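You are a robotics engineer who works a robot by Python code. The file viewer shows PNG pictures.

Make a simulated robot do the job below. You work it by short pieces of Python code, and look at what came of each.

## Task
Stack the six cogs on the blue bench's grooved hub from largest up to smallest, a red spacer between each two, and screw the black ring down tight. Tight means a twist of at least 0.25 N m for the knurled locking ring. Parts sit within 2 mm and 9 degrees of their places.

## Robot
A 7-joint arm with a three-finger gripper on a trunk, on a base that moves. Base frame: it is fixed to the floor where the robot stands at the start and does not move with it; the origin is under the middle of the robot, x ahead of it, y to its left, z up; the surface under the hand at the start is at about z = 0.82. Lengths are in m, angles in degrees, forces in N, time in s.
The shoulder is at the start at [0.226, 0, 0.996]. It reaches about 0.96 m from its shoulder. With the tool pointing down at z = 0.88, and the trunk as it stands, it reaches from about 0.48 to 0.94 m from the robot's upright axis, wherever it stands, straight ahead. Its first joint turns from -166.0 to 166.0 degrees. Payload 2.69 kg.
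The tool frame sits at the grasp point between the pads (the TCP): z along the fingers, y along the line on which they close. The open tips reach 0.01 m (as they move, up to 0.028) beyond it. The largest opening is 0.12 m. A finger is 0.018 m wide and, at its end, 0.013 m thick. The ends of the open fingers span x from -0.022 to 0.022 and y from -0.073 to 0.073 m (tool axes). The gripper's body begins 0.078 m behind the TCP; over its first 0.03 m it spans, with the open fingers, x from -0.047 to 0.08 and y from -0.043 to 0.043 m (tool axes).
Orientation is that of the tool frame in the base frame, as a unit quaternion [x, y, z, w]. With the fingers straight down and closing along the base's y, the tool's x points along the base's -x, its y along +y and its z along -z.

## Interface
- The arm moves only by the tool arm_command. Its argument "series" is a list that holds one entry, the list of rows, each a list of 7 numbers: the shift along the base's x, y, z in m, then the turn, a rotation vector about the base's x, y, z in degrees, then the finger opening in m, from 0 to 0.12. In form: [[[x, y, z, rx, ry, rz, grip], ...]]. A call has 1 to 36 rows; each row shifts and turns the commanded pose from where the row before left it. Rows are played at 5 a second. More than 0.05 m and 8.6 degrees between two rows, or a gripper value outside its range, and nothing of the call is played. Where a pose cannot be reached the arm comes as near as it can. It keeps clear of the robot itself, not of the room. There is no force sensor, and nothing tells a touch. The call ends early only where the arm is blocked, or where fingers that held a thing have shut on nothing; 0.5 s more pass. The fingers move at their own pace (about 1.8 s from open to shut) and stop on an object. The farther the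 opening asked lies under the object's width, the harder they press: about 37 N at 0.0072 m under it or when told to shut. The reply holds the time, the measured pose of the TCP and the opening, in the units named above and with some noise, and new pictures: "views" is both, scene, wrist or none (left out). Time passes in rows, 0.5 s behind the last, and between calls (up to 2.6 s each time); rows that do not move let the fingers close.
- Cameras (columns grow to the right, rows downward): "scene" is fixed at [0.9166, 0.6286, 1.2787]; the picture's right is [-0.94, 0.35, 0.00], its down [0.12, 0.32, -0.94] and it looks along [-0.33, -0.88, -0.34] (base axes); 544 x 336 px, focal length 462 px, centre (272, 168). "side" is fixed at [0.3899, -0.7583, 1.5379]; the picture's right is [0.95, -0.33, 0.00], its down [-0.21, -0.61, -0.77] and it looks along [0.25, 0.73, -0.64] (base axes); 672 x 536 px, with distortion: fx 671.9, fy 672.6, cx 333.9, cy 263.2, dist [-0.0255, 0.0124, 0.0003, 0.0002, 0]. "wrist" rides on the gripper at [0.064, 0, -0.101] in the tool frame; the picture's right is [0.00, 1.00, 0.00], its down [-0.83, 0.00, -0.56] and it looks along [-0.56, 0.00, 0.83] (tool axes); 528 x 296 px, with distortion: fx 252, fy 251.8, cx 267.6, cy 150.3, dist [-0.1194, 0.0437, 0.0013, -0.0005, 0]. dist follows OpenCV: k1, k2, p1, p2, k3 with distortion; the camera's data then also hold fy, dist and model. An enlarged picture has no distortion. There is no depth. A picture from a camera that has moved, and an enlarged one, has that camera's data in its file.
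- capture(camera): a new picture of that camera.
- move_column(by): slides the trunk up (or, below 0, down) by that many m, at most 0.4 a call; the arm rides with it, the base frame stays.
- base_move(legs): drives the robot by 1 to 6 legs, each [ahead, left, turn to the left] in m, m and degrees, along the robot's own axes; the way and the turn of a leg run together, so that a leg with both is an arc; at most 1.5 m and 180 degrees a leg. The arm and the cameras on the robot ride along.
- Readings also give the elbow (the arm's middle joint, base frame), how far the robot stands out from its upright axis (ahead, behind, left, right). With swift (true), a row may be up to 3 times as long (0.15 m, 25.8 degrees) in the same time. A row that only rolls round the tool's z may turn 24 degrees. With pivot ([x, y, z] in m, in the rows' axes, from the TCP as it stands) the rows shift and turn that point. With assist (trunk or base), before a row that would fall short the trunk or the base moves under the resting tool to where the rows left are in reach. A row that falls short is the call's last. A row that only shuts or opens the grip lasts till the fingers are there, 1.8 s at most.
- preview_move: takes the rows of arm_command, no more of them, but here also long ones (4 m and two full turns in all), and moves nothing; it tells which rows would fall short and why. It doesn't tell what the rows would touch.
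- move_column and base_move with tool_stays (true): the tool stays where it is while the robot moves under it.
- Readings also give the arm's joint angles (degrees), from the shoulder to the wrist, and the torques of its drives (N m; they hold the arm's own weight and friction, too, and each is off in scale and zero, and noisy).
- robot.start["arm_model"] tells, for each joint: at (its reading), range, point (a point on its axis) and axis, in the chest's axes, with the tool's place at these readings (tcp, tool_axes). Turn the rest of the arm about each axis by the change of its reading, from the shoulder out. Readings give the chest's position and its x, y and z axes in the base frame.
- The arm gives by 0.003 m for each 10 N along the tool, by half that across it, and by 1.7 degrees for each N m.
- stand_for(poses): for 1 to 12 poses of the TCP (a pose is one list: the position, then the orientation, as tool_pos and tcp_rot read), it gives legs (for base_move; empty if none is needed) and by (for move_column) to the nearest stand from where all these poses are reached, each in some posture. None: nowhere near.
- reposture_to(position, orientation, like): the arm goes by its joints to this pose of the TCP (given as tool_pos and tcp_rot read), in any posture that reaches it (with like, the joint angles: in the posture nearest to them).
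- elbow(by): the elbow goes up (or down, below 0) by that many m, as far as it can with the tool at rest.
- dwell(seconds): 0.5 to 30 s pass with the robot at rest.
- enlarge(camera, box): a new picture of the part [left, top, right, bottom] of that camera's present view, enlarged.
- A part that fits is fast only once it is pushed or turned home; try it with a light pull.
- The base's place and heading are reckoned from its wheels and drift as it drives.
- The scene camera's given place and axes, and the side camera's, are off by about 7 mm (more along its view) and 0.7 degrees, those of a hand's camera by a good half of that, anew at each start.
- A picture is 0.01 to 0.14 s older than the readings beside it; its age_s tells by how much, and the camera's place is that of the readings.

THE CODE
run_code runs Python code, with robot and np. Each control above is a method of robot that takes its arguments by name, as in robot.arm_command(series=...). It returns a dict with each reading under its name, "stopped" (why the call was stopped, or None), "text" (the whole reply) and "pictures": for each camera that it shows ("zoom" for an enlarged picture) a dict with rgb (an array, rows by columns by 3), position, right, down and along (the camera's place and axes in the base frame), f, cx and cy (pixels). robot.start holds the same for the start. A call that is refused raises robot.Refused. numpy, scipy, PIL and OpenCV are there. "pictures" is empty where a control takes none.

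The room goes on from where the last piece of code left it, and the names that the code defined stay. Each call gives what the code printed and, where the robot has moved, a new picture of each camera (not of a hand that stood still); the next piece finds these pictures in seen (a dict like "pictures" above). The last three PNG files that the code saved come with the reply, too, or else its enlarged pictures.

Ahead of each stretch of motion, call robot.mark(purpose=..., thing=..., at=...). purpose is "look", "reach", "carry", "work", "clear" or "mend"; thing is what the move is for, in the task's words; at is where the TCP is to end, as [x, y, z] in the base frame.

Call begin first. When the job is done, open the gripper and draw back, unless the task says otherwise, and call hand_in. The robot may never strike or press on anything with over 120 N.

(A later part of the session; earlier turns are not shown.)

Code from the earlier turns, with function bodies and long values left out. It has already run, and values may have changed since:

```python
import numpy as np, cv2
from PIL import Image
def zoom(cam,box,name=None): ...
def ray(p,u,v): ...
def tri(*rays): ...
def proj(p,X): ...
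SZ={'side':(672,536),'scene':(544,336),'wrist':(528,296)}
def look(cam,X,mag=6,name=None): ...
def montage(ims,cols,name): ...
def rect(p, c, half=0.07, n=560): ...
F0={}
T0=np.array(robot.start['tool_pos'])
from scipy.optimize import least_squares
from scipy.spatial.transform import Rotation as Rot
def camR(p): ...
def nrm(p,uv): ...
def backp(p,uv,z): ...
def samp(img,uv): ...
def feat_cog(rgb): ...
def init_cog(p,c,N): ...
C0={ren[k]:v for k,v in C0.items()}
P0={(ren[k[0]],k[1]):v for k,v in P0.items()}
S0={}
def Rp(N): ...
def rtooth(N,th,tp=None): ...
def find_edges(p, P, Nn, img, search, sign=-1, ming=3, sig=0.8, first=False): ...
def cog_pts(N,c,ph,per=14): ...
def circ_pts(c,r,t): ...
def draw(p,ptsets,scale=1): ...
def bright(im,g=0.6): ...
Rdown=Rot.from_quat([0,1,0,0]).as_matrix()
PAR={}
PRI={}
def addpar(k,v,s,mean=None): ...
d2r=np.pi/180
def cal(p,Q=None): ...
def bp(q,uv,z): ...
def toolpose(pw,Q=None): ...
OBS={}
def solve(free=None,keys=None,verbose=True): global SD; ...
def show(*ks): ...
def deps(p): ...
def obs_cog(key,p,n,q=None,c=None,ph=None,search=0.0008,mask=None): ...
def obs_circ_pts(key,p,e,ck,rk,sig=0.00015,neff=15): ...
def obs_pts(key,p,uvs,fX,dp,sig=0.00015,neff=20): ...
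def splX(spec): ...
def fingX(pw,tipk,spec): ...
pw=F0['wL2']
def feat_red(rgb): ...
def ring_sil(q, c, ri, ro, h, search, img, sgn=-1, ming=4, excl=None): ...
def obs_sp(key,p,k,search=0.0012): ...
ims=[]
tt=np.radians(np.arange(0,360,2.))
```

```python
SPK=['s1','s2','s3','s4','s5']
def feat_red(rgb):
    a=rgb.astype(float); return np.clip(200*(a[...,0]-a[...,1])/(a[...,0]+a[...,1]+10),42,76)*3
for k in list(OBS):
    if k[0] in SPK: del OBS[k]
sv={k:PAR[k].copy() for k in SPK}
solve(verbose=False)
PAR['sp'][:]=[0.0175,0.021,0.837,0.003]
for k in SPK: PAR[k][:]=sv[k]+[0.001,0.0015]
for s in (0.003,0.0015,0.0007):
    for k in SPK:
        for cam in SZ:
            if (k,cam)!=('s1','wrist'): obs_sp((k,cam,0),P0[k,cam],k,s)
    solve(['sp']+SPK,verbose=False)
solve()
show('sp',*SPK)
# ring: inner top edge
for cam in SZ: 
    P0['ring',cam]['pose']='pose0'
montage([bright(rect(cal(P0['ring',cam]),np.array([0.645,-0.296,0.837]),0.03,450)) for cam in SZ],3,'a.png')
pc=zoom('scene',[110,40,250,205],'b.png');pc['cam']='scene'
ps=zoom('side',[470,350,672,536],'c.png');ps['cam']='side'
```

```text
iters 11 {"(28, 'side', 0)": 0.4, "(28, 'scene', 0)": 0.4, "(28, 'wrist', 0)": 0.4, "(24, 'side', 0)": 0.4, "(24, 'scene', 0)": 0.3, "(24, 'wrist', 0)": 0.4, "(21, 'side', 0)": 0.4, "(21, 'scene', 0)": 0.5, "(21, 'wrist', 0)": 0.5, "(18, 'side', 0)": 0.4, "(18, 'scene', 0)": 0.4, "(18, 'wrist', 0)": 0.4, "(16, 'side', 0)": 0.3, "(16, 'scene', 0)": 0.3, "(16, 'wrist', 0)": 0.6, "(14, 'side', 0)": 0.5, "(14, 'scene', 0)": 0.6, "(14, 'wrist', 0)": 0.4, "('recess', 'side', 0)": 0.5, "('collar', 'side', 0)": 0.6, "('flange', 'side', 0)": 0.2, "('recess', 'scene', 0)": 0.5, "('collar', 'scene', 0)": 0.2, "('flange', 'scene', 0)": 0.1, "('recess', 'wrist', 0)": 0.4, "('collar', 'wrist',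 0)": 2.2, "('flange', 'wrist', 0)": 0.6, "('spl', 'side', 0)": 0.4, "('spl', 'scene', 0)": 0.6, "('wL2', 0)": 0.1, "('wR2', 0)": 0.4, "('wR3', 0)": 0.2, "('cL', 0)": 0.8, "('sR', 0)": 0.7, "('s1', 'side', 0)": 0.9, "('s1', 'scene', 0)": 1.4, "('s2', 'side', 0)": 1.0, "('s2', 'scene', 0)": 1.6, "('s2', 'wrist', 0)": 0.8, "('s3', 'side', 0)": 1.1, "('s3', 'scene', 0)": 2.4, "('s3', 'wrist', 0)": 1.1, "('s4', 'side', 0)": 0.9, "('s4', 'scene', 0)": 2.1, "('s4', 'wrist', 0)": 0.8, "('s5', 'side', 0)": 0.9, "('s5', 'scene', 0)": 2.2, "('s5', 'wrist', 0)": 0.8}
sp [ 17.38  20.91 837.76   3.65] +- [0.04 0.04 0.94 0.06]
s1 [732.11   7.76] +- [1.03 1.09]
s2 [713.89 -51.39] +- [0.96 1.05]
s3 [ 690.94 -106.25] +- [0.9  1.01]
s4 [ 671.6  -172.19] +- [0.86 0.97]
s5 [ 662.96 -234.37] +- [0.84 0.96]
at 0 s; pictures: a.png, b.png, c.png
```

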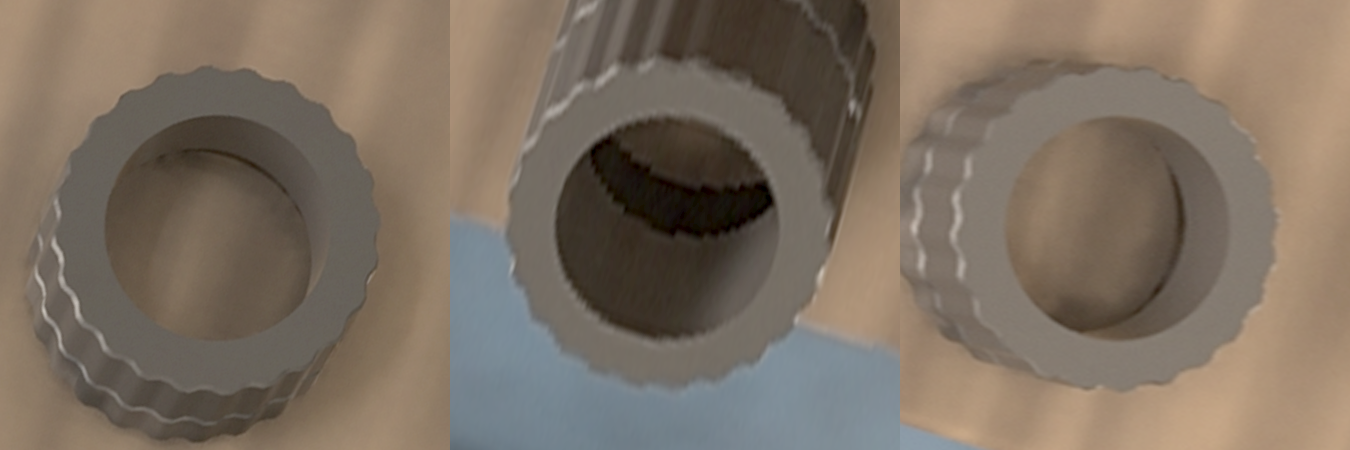

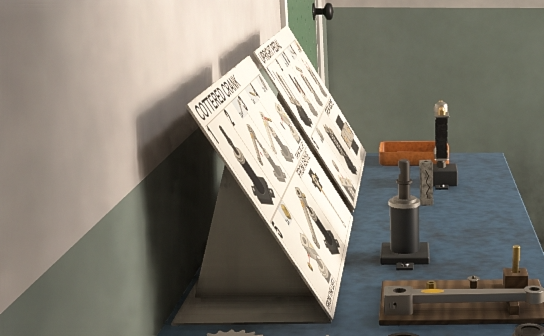

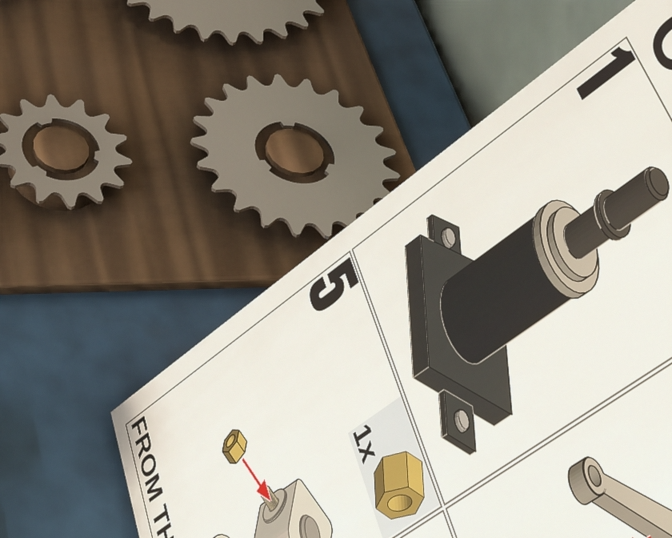

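```python
qc,qs=cal(pc),cal(ps)
B,res=tri(ray(qc,330,320),ray(qs,111,411));print('board low corner',B,res)
# bench axes from tray corners
p=zoom('side',[345,235,595,465]);p['cam']='side';q=cal(p)
TC=bp(q,np.array([(68,47),(468,40),(110,505)]),0.826);print(TC)
ex=TC[1]-TC[0];ex/=np.linalg.norm(ex);ey=np.cross([0,0,1],ex);print(np.degrees(np.arctan2(ex[1],ex[0])))
o,d=ray(qc,188,104);Bt=o+d*((B-o)@ey)/(d@ey);print('board top',Bt)
for n in C0: 
    c=np.r_[PAR[f'c{n}'][:2],0.84];print(n,'to board plane',(c-B)@ey,'depth',c@ex)
print('bench back edge',bp(qs,np.array([(405,0),(462,128)]),0.818)@ex,'scene cam',qc['position']@ex,'board top',Bt@ex)
ga=np.degrees(PAR['spl'][2]);print('groove',ga)
for n in C0:
    ph=np.degrees(PAR[f'c{n}'][2]); print(n,PAR[f'c{n}'][:2],'turn',((ga-ph+60)%120-60).round(1),'yaw with valley at single finger',[round(x,1) for x in sorted(((ph+180/n+90+360/n*np.arange(n)+180)%360-180)) if abs(x)<80])
def Ryaw(psi): return Rot.from_euler('z',psi,degrees=True)*Rot.from_quat([0,1,0,0])
for psi in (-60,-35,-10,15):
    r=robot.preview_move(series=[[[0.864-T0[0],-0.210-T0[1],0.90-T0[2],0,0,psi,0.12],[0,0,-0.055,0,0,0,0.12]]]);print(psi,r['text'])
```

```text
board low corner [ 0.7005 -0.4098  0.8228] [np.float64(0.001507731008119487), np.float64(0.0015077310081196178)]
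[[ 0.7095  0.0506  0.826 ]
 [ 0.986  -0.0349  0.826 ]
 [ 0.596  -0.3161  0.826 ]]
-17.17734931578319
board top [ 0.8411 -0.4533  1.0839]
28 to board plane 0.2388469675711237 depth 0.8874891858486159
24 to board plane 0.37855061722979944 depth 0.7922618710488075
21 to board plane 0.1140435166065274 depth 0.8926767796998946
18 to board plane 0.253669759319954 depth 0.7725122223755024
16 to board plane 0.3837884313809135 depth 0.8972413258597918
14 to board plane 0.11883912887903197 depth 0.787681472555186
bench back edge [0.9856 0.9861] scene cam 0.6878222256439873 board top 0.9374852947943064
groove -106.81751220032933
28 [ 0.8639 -0.2104] turn 40.3 yaw with valley at single finger [np.float64(-67.8), np.float64(-54.9), np.float64(-42.1), np.float64(-29.2), np.float64(-16.4), np.float64(-3.5), np.float64(9.3), np.float64(22.2), np.float64(35.1), np.float64(47.9), np.float64(60.8), np.float64(73.6)]
24 [ 0.8142 -0.0488] turn -6.7 yaw with valley at single finger [np.float64(-77.6), np.float64(-62.6), np.float64(-47.6), np.float64(-32.6), np.float64(-17.6), np.float64(-2.6), np.float64(12.4), np.float64(27.4), np.float64(42.4), np.float64(57.4), np.float64(72.4)]
21 [ 0.832  -0.3311] turn -53.7 yaw with valley at single finger [np.float64(-74.5), np.float64(-57.4), np.float64(-40.2), np.float64(-23.1), np.float64(-5.9), np.float64(11.2), np.float64(28.3), np.float64(45.5), np.float64(62.6), np.float64(79.8)]
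18 [ 0.7584 -0.1622] turn 19.3 yaw with valley at single finger [np.float64(-66.1), np.float64(-46.1), np.float64(-26.1), np.float64(-6.1), np.float64(13.9), np.float64(33.9), np.float64(53.9), np.float64(73.9)]
16 [ 0.916  -0.0748] turn -27.7 yaw with valley at single finger [np.float64(-67.8), np.float64(-45.3), np.float64(-22.8), np.float64(-0.3), np.float64(22.2), np.float64(44.7), np.float64(67.2)]
14 [ 0.7331 -0.2955] turn 45.3 yaw with valley at single finger [np.float64(-57.8), np.float64(-32.1), np.float64(-6.4), np.float64(19.3), np.float64(45.1), np.float64(70.8)]
-60 would fall short: row 1, 2 (row 1: joint 7 at its end (1 is at the shoulder); short by 0.08 m and 10.0 degrees; another posture of the arm reaches the last pose; with assist the robot looks for a place from which the rows are in reach)
-35 every row is in reach
-10 every row is in reach
15 every row is in reach
at 0 s; pictures: scene, wrist, side, 088_zoom.png
```

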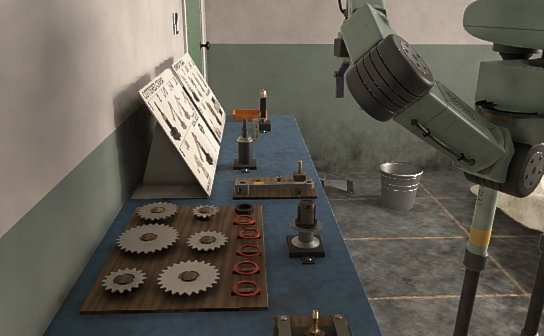

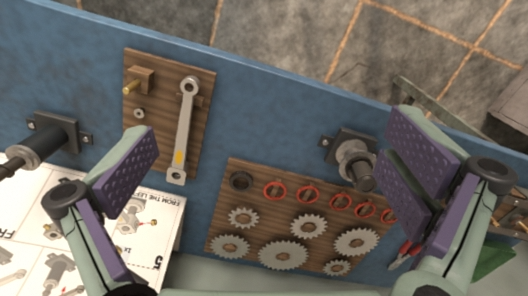

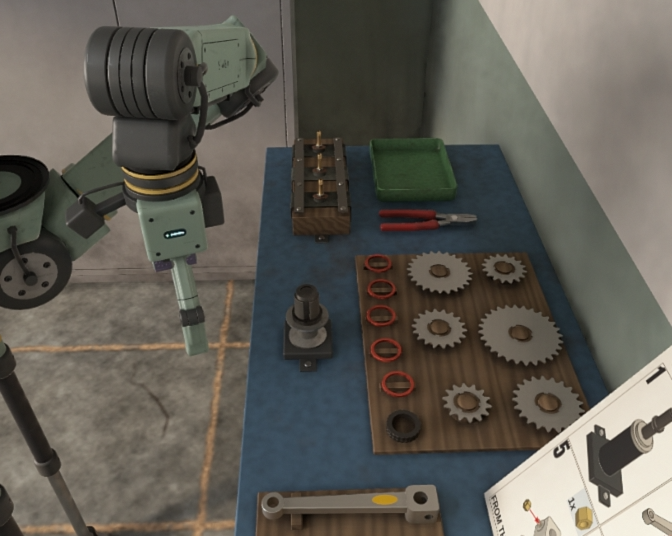

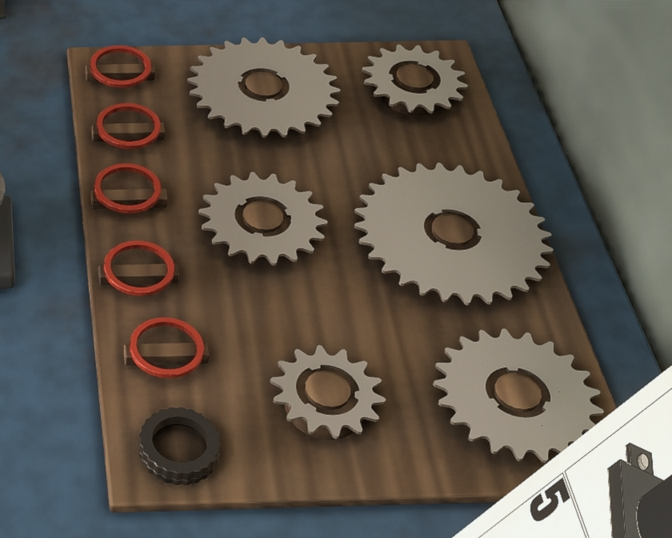

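```python
CMD={'p':np.array(robot.start['tool_pos'],float),'R':Ryaw(0),'g':0.12}; LOG=[]; ST={'pose':'pose0','n':0}
def yaw_of(R):
    M=R.as_matrix() if hasattr(R,'as_matrix') else R; return np.degrees(np.arctan2(-M[0,1],M[1,1]))
def plan(pts,R1=None,g1=None,vmax=0.045,acc=0.012,rad=0.03,rot=(0.0,1.0),grip=(0.0,0.7),nmin=1,wmax=7.5):
    P=[CMD['p']]+[np.array(p,float) for p in pts]; D=[P[0]]
    for i in range(1,len(P)-1):
        a,b,c=P[i-1],P[i],P[i+1]; la,lc=np.linalg.norm(a-b),np.linalg.norm(c-b); ra=min(rad,la/2);rc=min(rad,lc/2)
        s=np.linspace(0,1,15)[:,None]; D+=list((1-s)**2*(b+(a-b)/la*ra)+2*s*(1-s)*b+s**2*(b+(c-b)/lc*rc))
    D=np.array(D+[P[-1]]); S=np.r_[0,np.cumsum(np.linalg.norm(np.diff(D,axis=0),axis=1))]; L=S[-1]
    R0=CMD['R']; R1=R0 if R1 is None else R1; rv=(R1*R0.inv()).as_rotvec(degrees=True); g0=CMD['g']; g1=g0 if g1 is None else g1
    n=nmin
    while True:
        k=np.arange(n); v=np.minimum(np.minimum((k+0.7)*acc,(n-k-0.5)*acc*0.8),vmax)
        f=np.r_[0,np.cumsum(v)]/v.sum()
        tt=f if rot!=(0.0,1.0) else np.arange(n+1)/n
        fr=np.clip((tt-rot[0])/(rot[1]-rot[0]),0,1); fr=0.5*fr+0.5*fr*fr*(3-2*fr)
        if v.sum()>=L and np.diff(fr).max()*np.linalg.norm(rv)<=wmax: break
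        n+=1
    X=np.c_[[np.interp(f*L,S,D[:,j]) for j in range(3)]].T if L>1e-9 else np.tile(P[0],(n+1,1))
    fg=np.clip((np.arange(n+1)/n-grip[0])/(grip[1]-grip[0]),0,1)
    return [list(X[i+1]-X[i])+list(rv*(fr[i+1]-fr[i]))+[g0+(g1-g0)*fg[i+1]] for i in range(n)]
def play(rows,**kw):
    rows=[[float(x) for x in r] for r in rows]
    r=robot.arm_command(series=[rows],views='wrist',**kw)
    for w in rows:
        CMD['p']=CMD['p']+w[:3]; CMD['R']=Rot.from_rotvec(w[3:6],degrees=True)*CMD['R']; CMD['g']=w[6]
    after(r,len(rows)); return r
def after(r,n=0):
    ST['n']+=1; ST['pose']=f"pose{ST['n']}"; addpar(ST['pose'],np.zeros(6),[.0005]*3+[.1*d2r]*3); ST['r']=r
    pw=robot.capture(camera='wrist')['pictures']['wrist']; pw['cam']='wrist'; pw['pose']=ST['pose']; ST['pw']=pw
    LOG.append(dict(r={k:v for k,v in r.items() if k!='pictures'},cmd=dict(CMD),pw=pw))
    Rr=Rot.from_quat(r['tcp_rot'])
    print(f"{ST['pose']} rows {n} t {r['clock']} stopped {r['stopped']} pos {r['tool_pos']} err mm {((np.array(r['tool_pos'])-CMD['p'])*1000).round(2)} rot err {(Rr*CMD['R'].inv()).as_rotvec(degrees=True).round(2)} yaw {yaw_of(Rr):.2f} w {r['gripper_width']}\n  q {r['joint angles']} tau {r['joint torques']} chest {r['chest position']}")
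def lk(cam,X,mag=6,name=None):
    p=look(cam,np.array(X,float),mag,name); p['pose']=ST['pose']; return p
psi=np.degrees(PAR['c28'][2])-90; print(psi)
tgt=np.r_[PAR['c28'][:2],0.868]
robot.mark(purpose='reach',thing='largest cog',at=[*PAR['c28'][:2].tolist(),0.846])
rows=plan([tgt+[0,0,0.06],tgt],Ryaw(psi),0.12,rad=0.08)
r=play(rows); print(r['text']); print(toolpose(ST['pw']))
```

```text
2.9129502420197326
pose1 rows 16 t 3.6 stopped None pos [0.8634, -0.209, 0.8685] err mm [-0.5   1.36  0.5 ] rot err [-0.    0.11 -0.28] yaw 2.64 w 0.1197
  q [-7.8, 99.3, 88.4, 51.1, 83.6, 97.1, 133.5] tau [-0.53, 24.07, -8.22, -0.82, 0.1, -0.09, 0.0] chest [0.1263, -0.0003, 0.9974]
clock: 3.6
tool_pos: [0.8634, -0.209, 0.8685]
tcp_rot: [-0.023, 1.0, 0.0, -0.001]
gripper_width: 0.1197
joint angles: [-7.8, 99.3, 88.4, 51.1, 83.6, 97.1, 133.5]
joint torques: [-0.53, 24.07, -8.22, -0.82, 0.1, -0.09, 0.0]
elbow: [0.5831, 0.0116, 1.0567]
joints allow a turn about the tool's z of: [30.0, -310.0]
trunk travel left (down, up): [-0.573, 0.04]
robot x, y, heading: [0.0006, 0.0014, -0.1]
stands out: [0.916, 0.306, 0.306, 0.306]
chest position: [0.1263, -0.0003, 0.9974]
chest axes: [[1.0, 0.0, 0.0], [0.0, 1.0, 0.0], [0.0, 0.0, 1.0]]
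(array([ 0.8638, -0.2072,  0.8684]), array([[-0.9987, -0.0509, -0.006 ],
       [-0.0509,  0.9987, -0.0004],
       [ 0.006 , -0.0001, -1.    ]]))
at 4 s; pictures: scene, wrist, side
```

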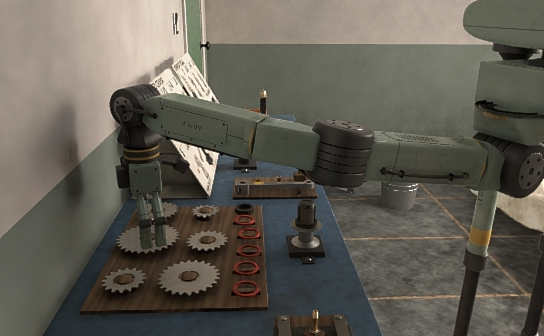

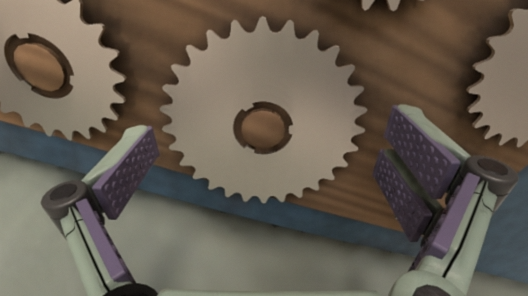

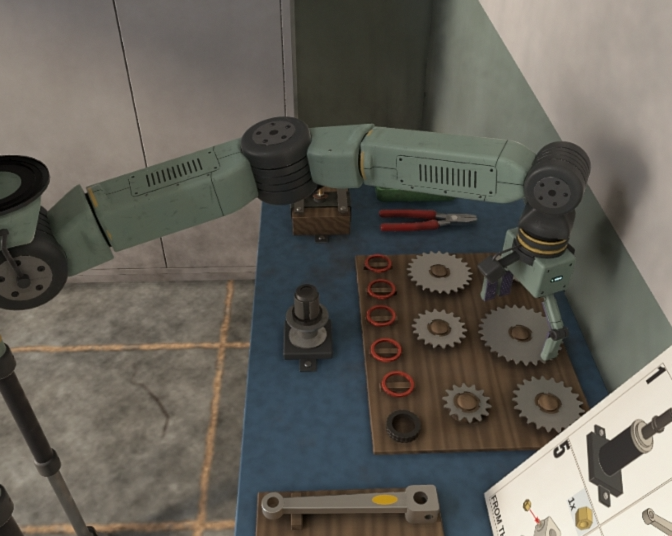

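```python
def cogc(n): return np.r_[PAR[f'c{n}'][:2],PAR['zc']]
def loosen(pk): PRI[pk]=(np.zeros(6),np.array([.001]*3+[.2*d2r]*3))
loosen('pose1')
c=cogc(28)
W1=[lk('wrist',c+[-0.012,0,0],1.4),lk('wrist',c+[0,-0.04,0],3.5),lk('wrist',c+[0,0.04,0],3.5),lk('wrist',c+[-0.04,0,0],3.5),lk('wrist',c+[0.04,0,0],3.5)]
for s in (0.003,0.0015,0.0006):
    for i,p in enumerate(W1): e=obs_cog((28,'wrist',1,i),p,28,search=s)
    solve(['pose1'],verbose=False); show('pose1')
solve(verbose=False)
for i in range(5): print(np.median(np.abs(OBS[28,'wrist',1,i][0](PAR)))*1000)
show('wrist','pose0','pose1','tp','rb','zc','c28','tip0')
t,R=toolpose(ST['pw']);print(t,yaw_of(R),R[:,2]); print('cog in tool',R.T@(cogc(28)-t)*1000,np.degrees(PAR['c28'][2])-90-yaw_of(R))
TP=PAR['tp'].copy()
montage([draw(p,[(proj(cal(p),cog_pts(28,cogc(28),PAR['c28'][2],40)[0]),(0,255,0)),(proj(cal(p),circ_pts(cogc(28),PAR['rb'][0],tt)[0]),(0,255,0))]) for p in W1[1:]],2,'a.png')
sa=lk('side',t+R@[0,-0.06,0.01],8);sb=lk('side',t+R@[0,0.06,0.01],8);ca=lk('scene',t+R@[0,0.0,0.01],6)
def tips(t,R,h,zt): return t+np.array([[x,s*h,zt] for s,xs in((-1,np.linspace(-.009,.009,10)),(1,np.linspace(.004,.022,10)),(1,-np.linspace(.004,.022,10))) for x in xs])@R.T
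montage([draw(p,[(proj(cal(p),tips(t,R,0.06,0.0099)),(255,255,0))]) for p in (sa,sb,ca)],2,'b.png')
```

```text
pose1 [-1.48  0.15 -0.4  -1.05  0.34 -3.34] +- [0.04 0.04 0.05 0.9  0.92 0.48]
pose1 [-1.5   0.15 -0.37 -0.99  0.51 -3.29] +- [0.04 0.04 0.05 0.94 0.96 0.46]
pose1 [-1.51  0.15 -0.36 -0.98  0.42 -3.31] +- [0.04 0.04 0.05 0.92 0.94 0.45]
0.07520613638557078
0.048581645974867735
0.0430306979300743
0.09538004085516173
0.06784216433468095
wrist [-0.39 -4.44 -3.34  1.15 -1.99 -8.29 -0.32] +- [0.31 0.39 0.56 1.9  1.9  0.82 1.05]
pose0 [ 0.67  0.    0.44  2.24 -0.47 -0.35] +- [0.64 0.69 0.63 1.64 1.89 1.64]
pose1 [-0.85  0.17 -0.25 -0.5   0.28 -2.55] +- [0.68 0.77 0.65 1.77 1.99 1.72]
tp [-0.93  3.59  0.63 -0.06] +- [0.04 0.01 0.01 0.01]
rb [17.4] +- [0.02]
zc [842.03] +- [0.78]
c28 [ 864.65 -210.31 1621.99] +- [0.7  0.76 1.72]
tip0 [59.94  9.91] +- [0.16 0.4 ]
[ 0.863  -0.207   0.8682] 2.773137044710056 [-0.0062 -0.0009 -1.    ]
cog in tool [-1.6884 -3.3562 26.129 ] 0.159766611948156
at 4 s; pictures: a.png, b.png
```

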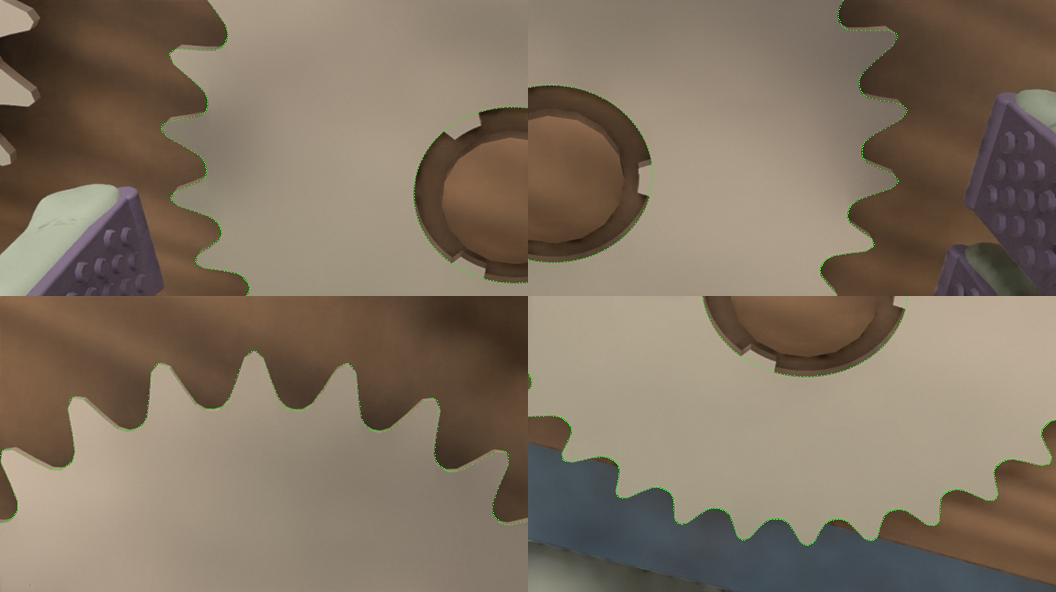

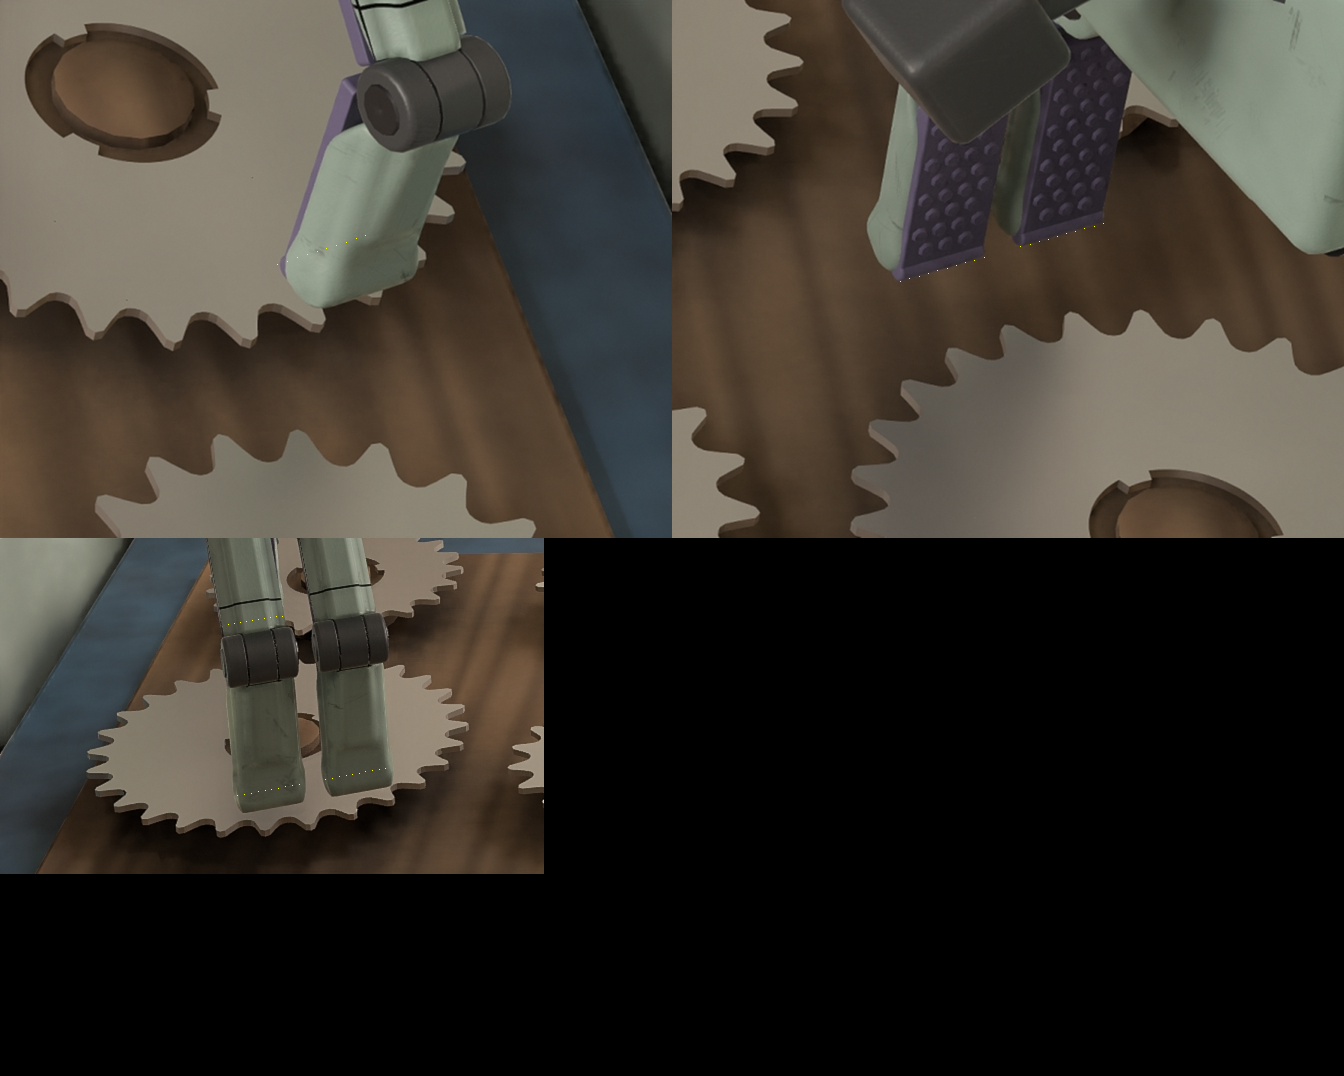

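```python
def after(r,n=0):
    ST['n']+=1; ST['pose']=f"pose{ST['n']}"; addpar(ST['pose'],np.zeros(6),[.001]*3+[.2*d2r]*3); ST['r']=r
    pw=robot.capture(camera='wrist')['pictures']['wrist']; pw['cam']='wrist'; pw['pose']=ST['pose']; ST['pw']=pw
    LOG.append(dict(r={k:v for k,v in r.items() if k!='pictures'},cmd=dict(CMD),pw=pw))
    Rr=Rot.from_quat(r['tcp_rot']); t,R=toolpose(pw)
    print(f"{ST['pose']} rows {n} t {r['clock']} stopped {r['stopped']} pos {r['tool_pos']} err mm {((np.array(r['tool_pos'])-CMD['p'])*1000).round(2)} rot err {(Rr*CMD['R'].inv()).as_rotvec(degrees=True).round(2)} yaw {yaw_of(Rr):.2f} w {r['gripper_width']}\n  camerr {((t-CMD['p'])*1000).round(2)} {(Rot.from_matrix(R)*CMD['R'].inv()).as_rotvec(degrees=True).round(2)} q {r['joint angles']} tau {r['joint torques']} chest {r['chest position']}")
def vis():
    t,R=toolpose(ST['pw']); print('  vision pose',t,'yaw %.2f'%yaw_of(R),'minus cmd',((t-CMD['p'])*1000).round(2),(Rot.from_matrix(R)*CMD['R'].inv()).as_rotvec(degrees=True).round(2)); return t,R
def see_cog(n,full=True):
    c=cogc(n); t,R=toolpose(ST['pw']); rr=Rp(n)*0.65
    W=[lk('wrist',c+R@np.array(d)*rr,3.2) for d in ([0,-1,0],[0,1,0],[1,0,0],[-1,0,0])]
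    for s in (0.003,0.0015,0.0006):
        for i,p in enumerate(W): obs_cog((n,'wrist',ST['n'],i),p,n,search=s)
        solve([ST['pose']],verbose=False)
    if full: solve(verbose=False)
    print('  res',[round(np.median(np.abs(OBS[n,'wrist',ST['n'],i][0](PAR)))*1000,3) for i in range(4)])
    t,R=vis(); print('  cog in tool',(R.T@(cogc(n)-t)*1000).round(2))
    montage([draw(p,[(proj(cal(p),cog_pts(n,cogc(n),PAR[f'c{n}'][2],40)[0]),(0,255,0)),(proj(cal(p),circ_pts(cogc(n),PAR['rb'][0],tt)[0]),(0,255,0))]) for p in W],2,'a.png')
    return t,R
goal=cogc(28)-0.0007*R[:,1]+[0,0,0.0099+0.002]
r=play(plan([CMD['p']+goal-t],nmin=3))
t,R=see_cog(28)
```

```text
pose2 rows 3 t 4.7 stopped None pos [0.8658, -0.2132, 0.8543] err mm [0.18 1.15 0.54] rot err [-0.    0.11 -0.28] yaw 2.64 w 0.1197
  camerr [ 0.45  3.16 -0.88] [-0.09  0.37 -0.07] q [-7.1, 98.2, 89.0, 50.5, 84.2, 96.0, 133.6] tau [0.41, 24.46, -8.49, -0.99, -0.02, 0.08, 0.07] chest [0.1263, -0.0003, 0.9974]
  res [np.float64(0.038), np.float64(0.041), np.float64(0.092), np.float64(0.049)]
  vision pose [ 0.8653 -0.2111  0.8532] yaw 2.80 minus cmd [-0.27  3.28 -0.56] [-0.06  0.36 -0.11]
  cog in tool [ 0.17  0.75 11.4 ]
at 5 s; pictures: scene, wrist, side, a.png
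```

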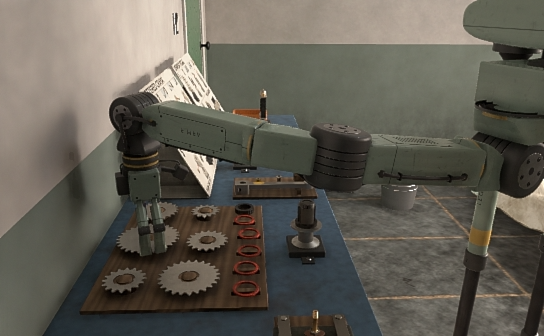

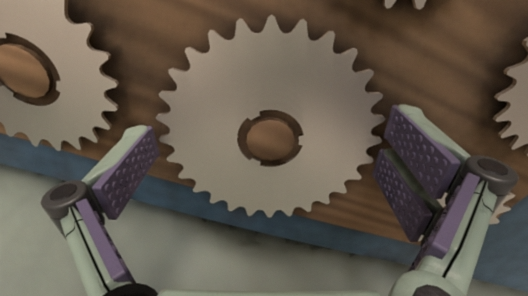

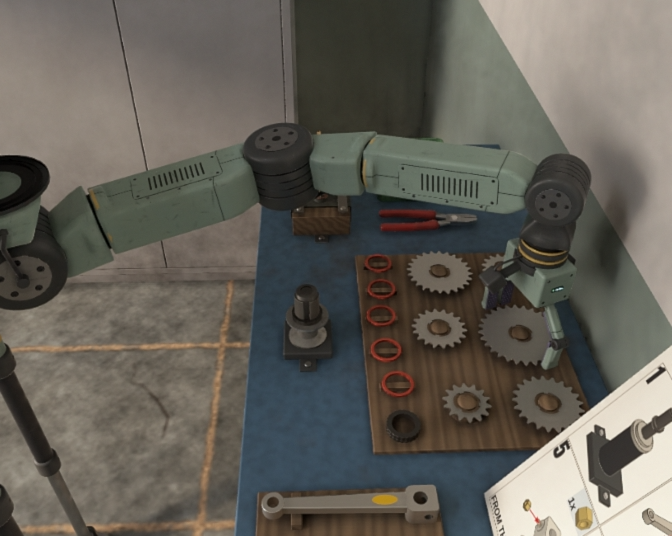

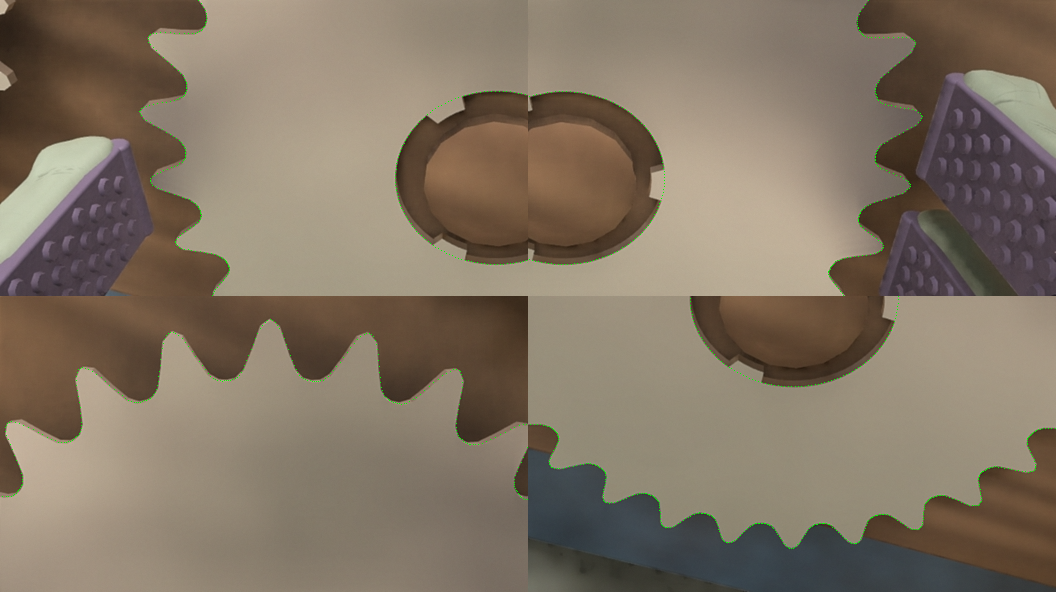

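```python
r=play(plan([CMD['p']+[0,0,-0.0065]],nmin=4))
t,R=see_cog(28,False)
sa=lk('side',t+R@[0,-0.06,0.01],8);sb=lk('side',t+R@[0,0.06,0.01],8);ca=lk('scene',t+R@[0,0.0,0.01],6)
montage([draw(p,[(proj(cal(p),tips(t,R,0.06,0.0099)),(255,255,0)),(proj(cal(p),cog_pts(28,cogc(28),PAR['c28'][2],20)[0]),(0,255,0))]) for p in (sa,sb,ca)],2,'b.png')
```

```text
pose3 rows 4 t 5.8 stopped None pos [0.8651, -0.2145, 0.8483] err mm [-0.52 -0.15  1.04] rot err [-0.    0.11 -0.28] yaw 2.64 w 0.1197
  camerr [-1.11  1.26  0.5 ] [-0.23  0.29 -0.03] q [-7.4, 97.8, 89.1, 51.4, 84.3, 95.5, 133.1] tau [-0.49, 24.06, -8.59, -0.71, 0.04, -0.12, -0.02] chest [0.1263, -0.0003, 0.9974]
  res [np.float64(0.046), np.float64(0.037), np.float64(0.103), np.float64(0.049)]
  vision pose [ 0.864  -0.212   0.8474] yaw 2.80 minus cmd [-1.58  2.39  0.15] [-0.05  0.3  -0.12]
  cog in tool [-1.14  1.58  5.61]
at 6 s; pictures: scene, wrist, side, a.png, b.png
```

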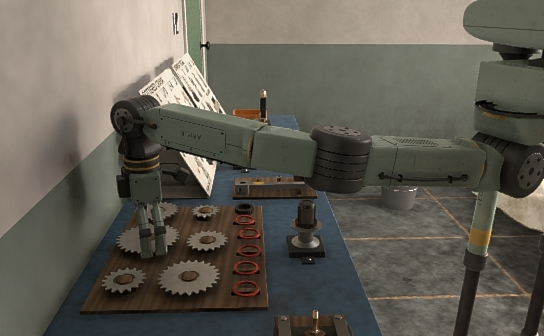

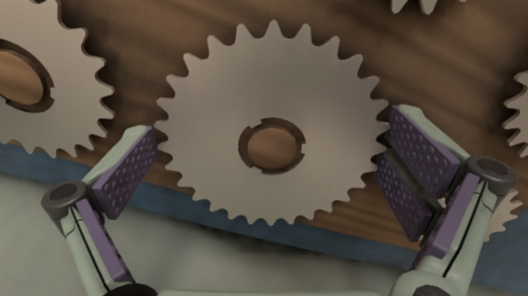

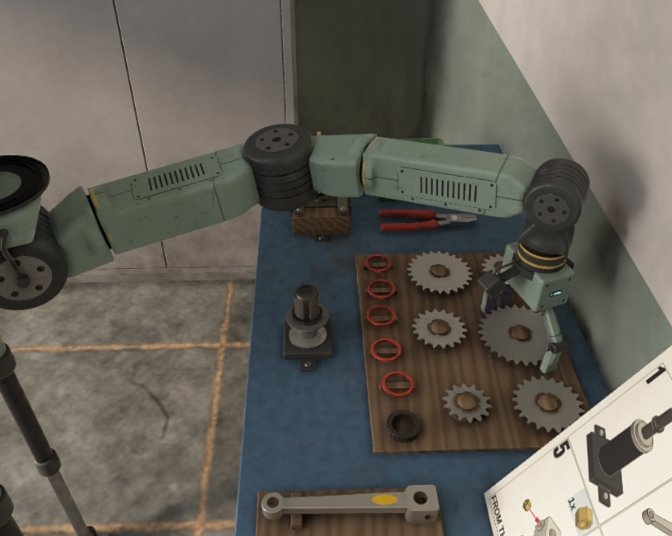

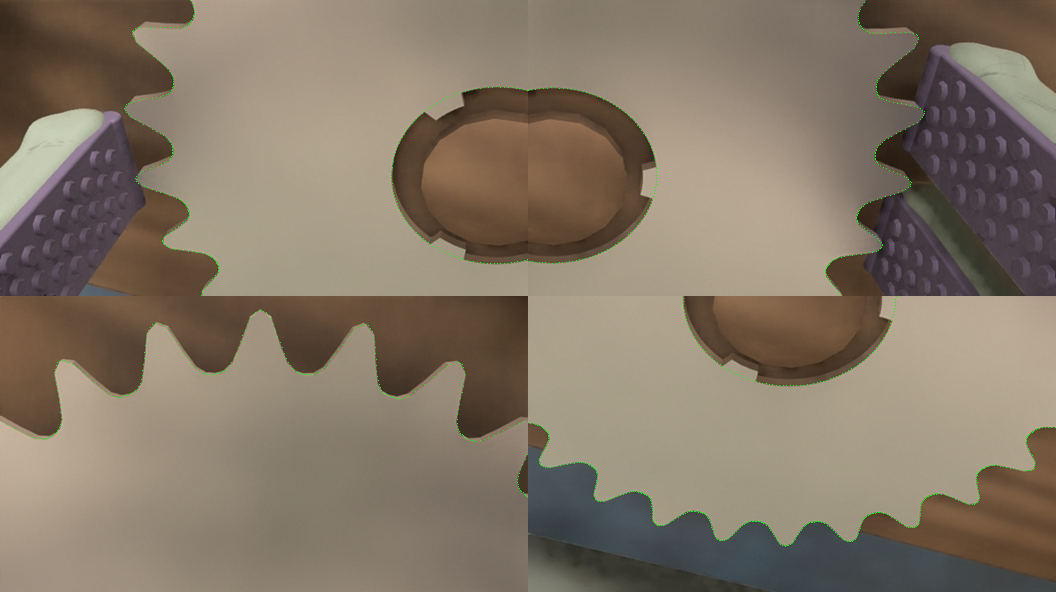

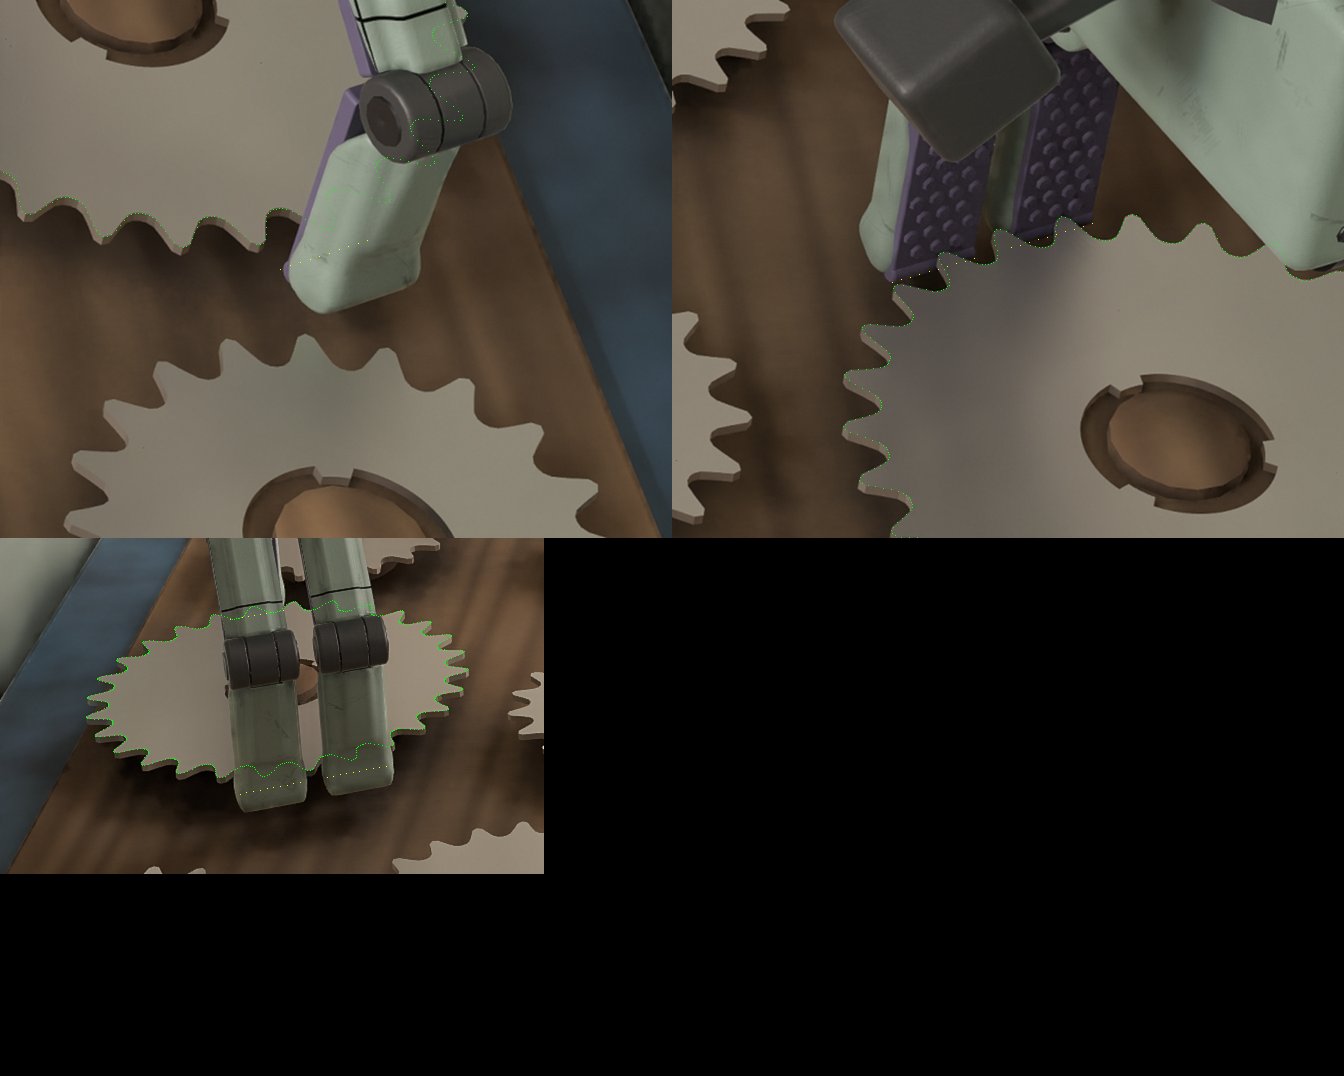

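```python
def grip(g): return play([[0,0,0,0,0,0,g]])
def toolcam(p,Q=None):
    # calibrated picture expressed in a z-up hand frame (tool frame turned back by the straight-down pose)
    q=cal(p,Q); t,R=toolpose(ST['pw'],Q); A=R@Rdown.T
    return xf(q,t,A)
def xf(q,t,A):
    Rn=A.T@q['R']; d=dict(q); d.update(position=A.T@(q['position']-t),R=Rn,right=Rn[:,0],down=Rn[:,1],along=Rn[:,2]); return d
def objcam(q,x): return xf(q,x[:3],Rot.from_rotvec([x[3],x[4],0]).as_matrix())
def to_hand(X):
    t,R=toolpose(ST['pw']); return (R@Rdown.T).T@(X-t)
def fit_cog(qs,n,x0,searches=(0.002,0.001,0.0005),name='a.png',tiltsig=0.1,bore=True):
    x=np.array(x0,float)
    for s in searches:
        E=[]
        for q in qs:
            qo=objcam(q,x); img=feat_cog(q['rgb']); P,Nn=cog_pts(n,np.zeros(3),x[5],20)
            vd=(qo['position']-P); vd/=np.linalg.norm(vd,axis=1)[:,None]; far=np.sum(vd*Nn,1)<0.02
            e,ok=find_edges(qo,P,Nn,q['rgb'],s,0,2); e1=e[ok&far]
            t=np.concatenate([x[5]+np.radians(np.arange(16,105,2)+120*k) for k in range(3)]); P,Nn=circ_pts(np.zeros(3),PAR['rb'][0],t)
            far=np.sum((qo['position']-P)*-Nn,1)<0
            e,ok=find_edges(qo,P,-Nn,q['rgb'],s,0,2); E.append((e1,e[ok&far&bore]))
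        def fn(x):
            out=[]
            for q,(e1,e2) in zip(qs,E):
                qo=objcam(q,x); X=bp(qo,e1,0)[:,:2]; r=np.hypot(*X.T); rm,dr=rtooth(n,np.arctan2(X[:,1],X[:,0])-x[5])
                out+=[(r-rm)/np.sqrt(1+(dr/rm)**2),np.hypot(*bp(qo,e2,0)[:,:2].T)-PAR['rb'][0]]
            return np.r_[np.concatenate(out)*1000,x[3:5]/tiltsig*0.1]
        o=least_squares(fn,x,loss='cauchy',f_scale=s*200,x_scale=[.001]*3+[.02]*3); x=o.x
    print(f'  cog{n} fit: centre mm {(x[:3]*1000).round(2)} tilt {np.degrees(x[3:5]).round(2)} phase {np.degrees(x[5]):.2f} res {np.median(np.abs(o.fun)):.3f} n {len(o.fun)}')
    if name: montage([draw(q,[(proj(objcam(q,x),cog_pts(n,np.zeros(3),x[5],30)[0]),(0,255,0)),(proj(objcam(q,x),circ_pts(np.zeros(3),PAR['rb'][0],tt)[0]),(0,255,0))]) for q in qs],2,name)
    return x
def held_cog(n,x0,**kw):
    t,R=toolpose(ST['pw']); A=R@Rdown.T; c=t+A@x0[:3]; rr=Rp(n)*0.6
    W=[lk('wrist',c+R@np.array(d)*rr,3.2) for d in ([0,-1,0],[0,1,0],[1,0,0],[-1,0,0])]; ST['W']=W
    return fit_cog([toolcam(p) for p in W],n,x0,**kw)
def cog_guess(n):
    t,R=toolpose(ST['pw']); return np.r_[to_hand(cogc(n)),0,0,PAR[f'c{n}'][2]-np.radians(yaw_of(R))]
X0=cog_guess(28); print(X0); X0=held_cog(28,X0)
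r=grip(0.108)
XH=held_cog(28,X0)
```

```text
[ 0.0011  0.0016 -0.0056  0.      0.      1.5732]
  cog28 fit: centre mm [ 1.2   1.58 -5.68] tilt [ 0.04 -0.26] phase 90.15 res 0.027 n 426
pose4 rows 1 t 6.9 stopped None pos [0.865, -0.2144, 0.8488] err mm [-0.62 -0.05  1.54] rot err [ 0.    0.   -0.28] yaw 2.64 w 0.1164
  camerr [-1.19  1.34  1.02] [-0.15  0.28 -0.01] q [-7.4, 97.8, 89.1, 51.3, 84.4, 95.6, 133.1] tau [0.36, 23.98, -8.22, -0.99, 0.06, 0.1, 0.04] chest [0.1263, -0.0003, 0.9974]
  cog28 fit: centre mm [ 1.11  0.57 -6.19] tilt [-0.03 -0.25] phase 90.28 res 0.025 n 417
at 7 s; pictures: scene, wrist, side, a.png
```

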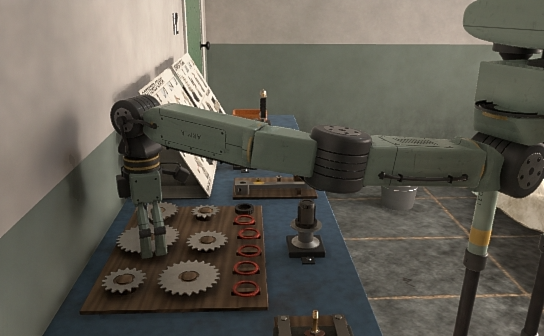

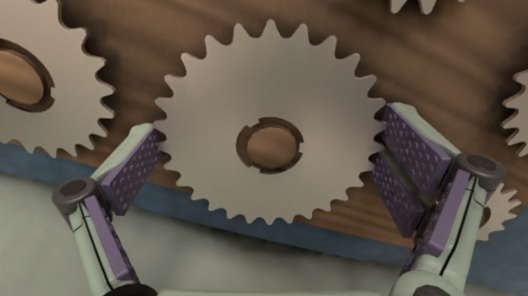

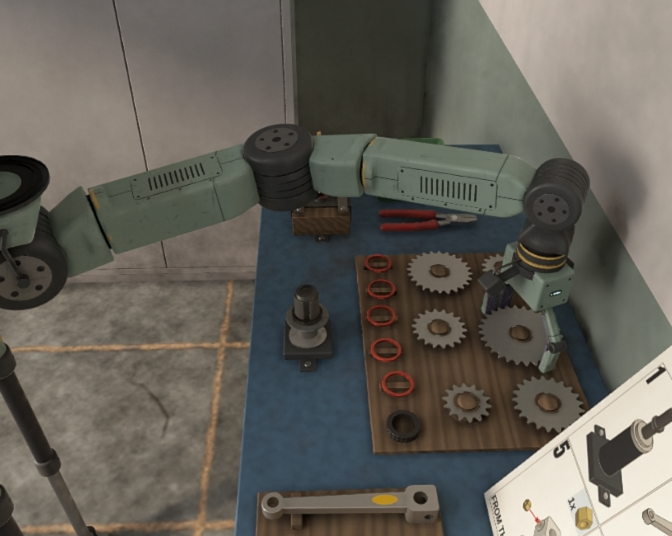

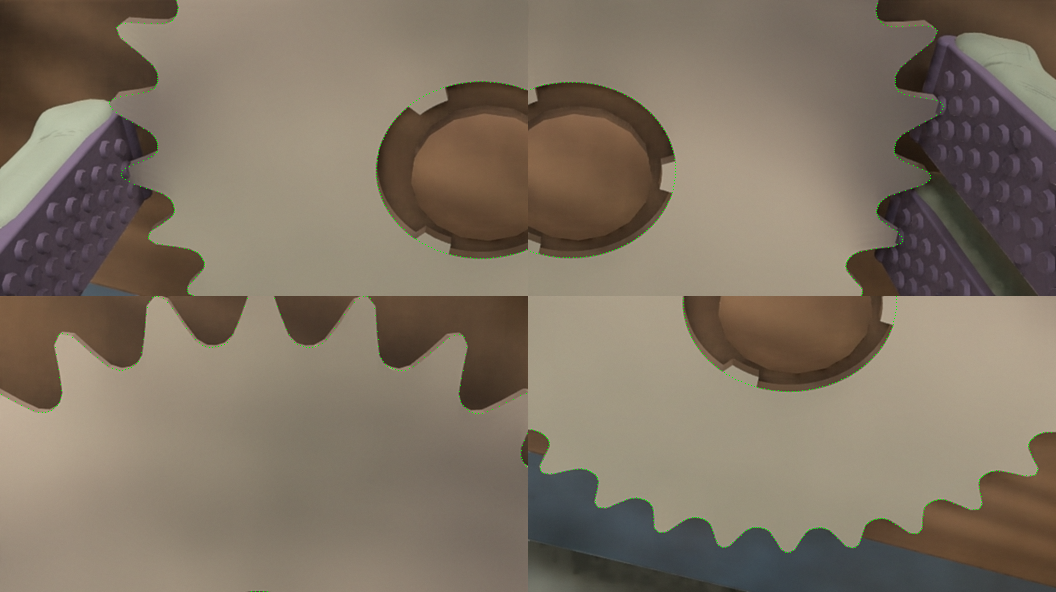

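```python
def Rz(d): return Rot.from_euler('z',d,degrees=True).as_matrix()
def hubc(z): return np.r_[PAR['hub'],z]
ga=np.degrees(PAR['spl'][2]); ZT=PAR['recess'][1]; print(ga,ZT,PAR['collar'])
psi=ga+240-np.degrees(XH[5]); OFFH=np.array([-0.0003,0.002,0])
tgt=hubc(ZT+0.008)-Rz(psi)@XH[:3]-OFFH
robot.mark(purpose='carry',thing='largest cog',at=[float(tgt[0]),float(tgt[1]),0.889])
p=CMD['p']
rows=plan([p+[0,0,0.06],np.r_[tgt[:2]+(p-tgt)[:2]*0.45,0.97],np.r_[tgt[:2],0.97],tgt],Ryaw(psi),rad=0.04,rot=(0.1,0.85),vmax=0.04,acc=0.008)
r=play(rows)
XH=held_cog(28,XH)
t,R=vis()
Hs=lk('side',hubc(ZT),5);Hc=lk('scene',hubc(ZT-0.01),6);Hw=lk('wrist',hubc(ZT),4)
montage([bright(Hs['rgb']),bright(Hc['rgb']),bright(Hw['rgb'])],2,'b.png')
```

```text
-106.8037788857277 0.9193675362649781 [0.0215 0.8803]
pose5 rows 16 t 10.4 stopped None pos [0.5793, -0.1092, 0.9345] err mm [1.84 0.35 0.94] rot err [ 0.    0.   -0.21] yaw 42.71 w 0.1164
  camerr [0.8  0.73 1.24] [-0.05  0.08  0.22] q [-48.8, 108.1, 70.6, 122.5, 64.3, 95.8, 59.0] tau [0.18, 13.1, -9.76, -3.83, -0.01, -0.03, 0.0] chest [0.1264, -0.0003, 0.9973]
  cog28 fit: centre mm [ 1.11  0.57 -6.21] tilt [-0.05 -0.28] phase 90.25 res 0.027 n 416
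  vision pose [ 0.5783 -0.1088  0.9348] yaw 43.14 minus cmd [0.8  0.73 1.24] [-0.05  0.08  0.22]
at 10 s; pictures: scene, wrist, side, a.png, b.png
```

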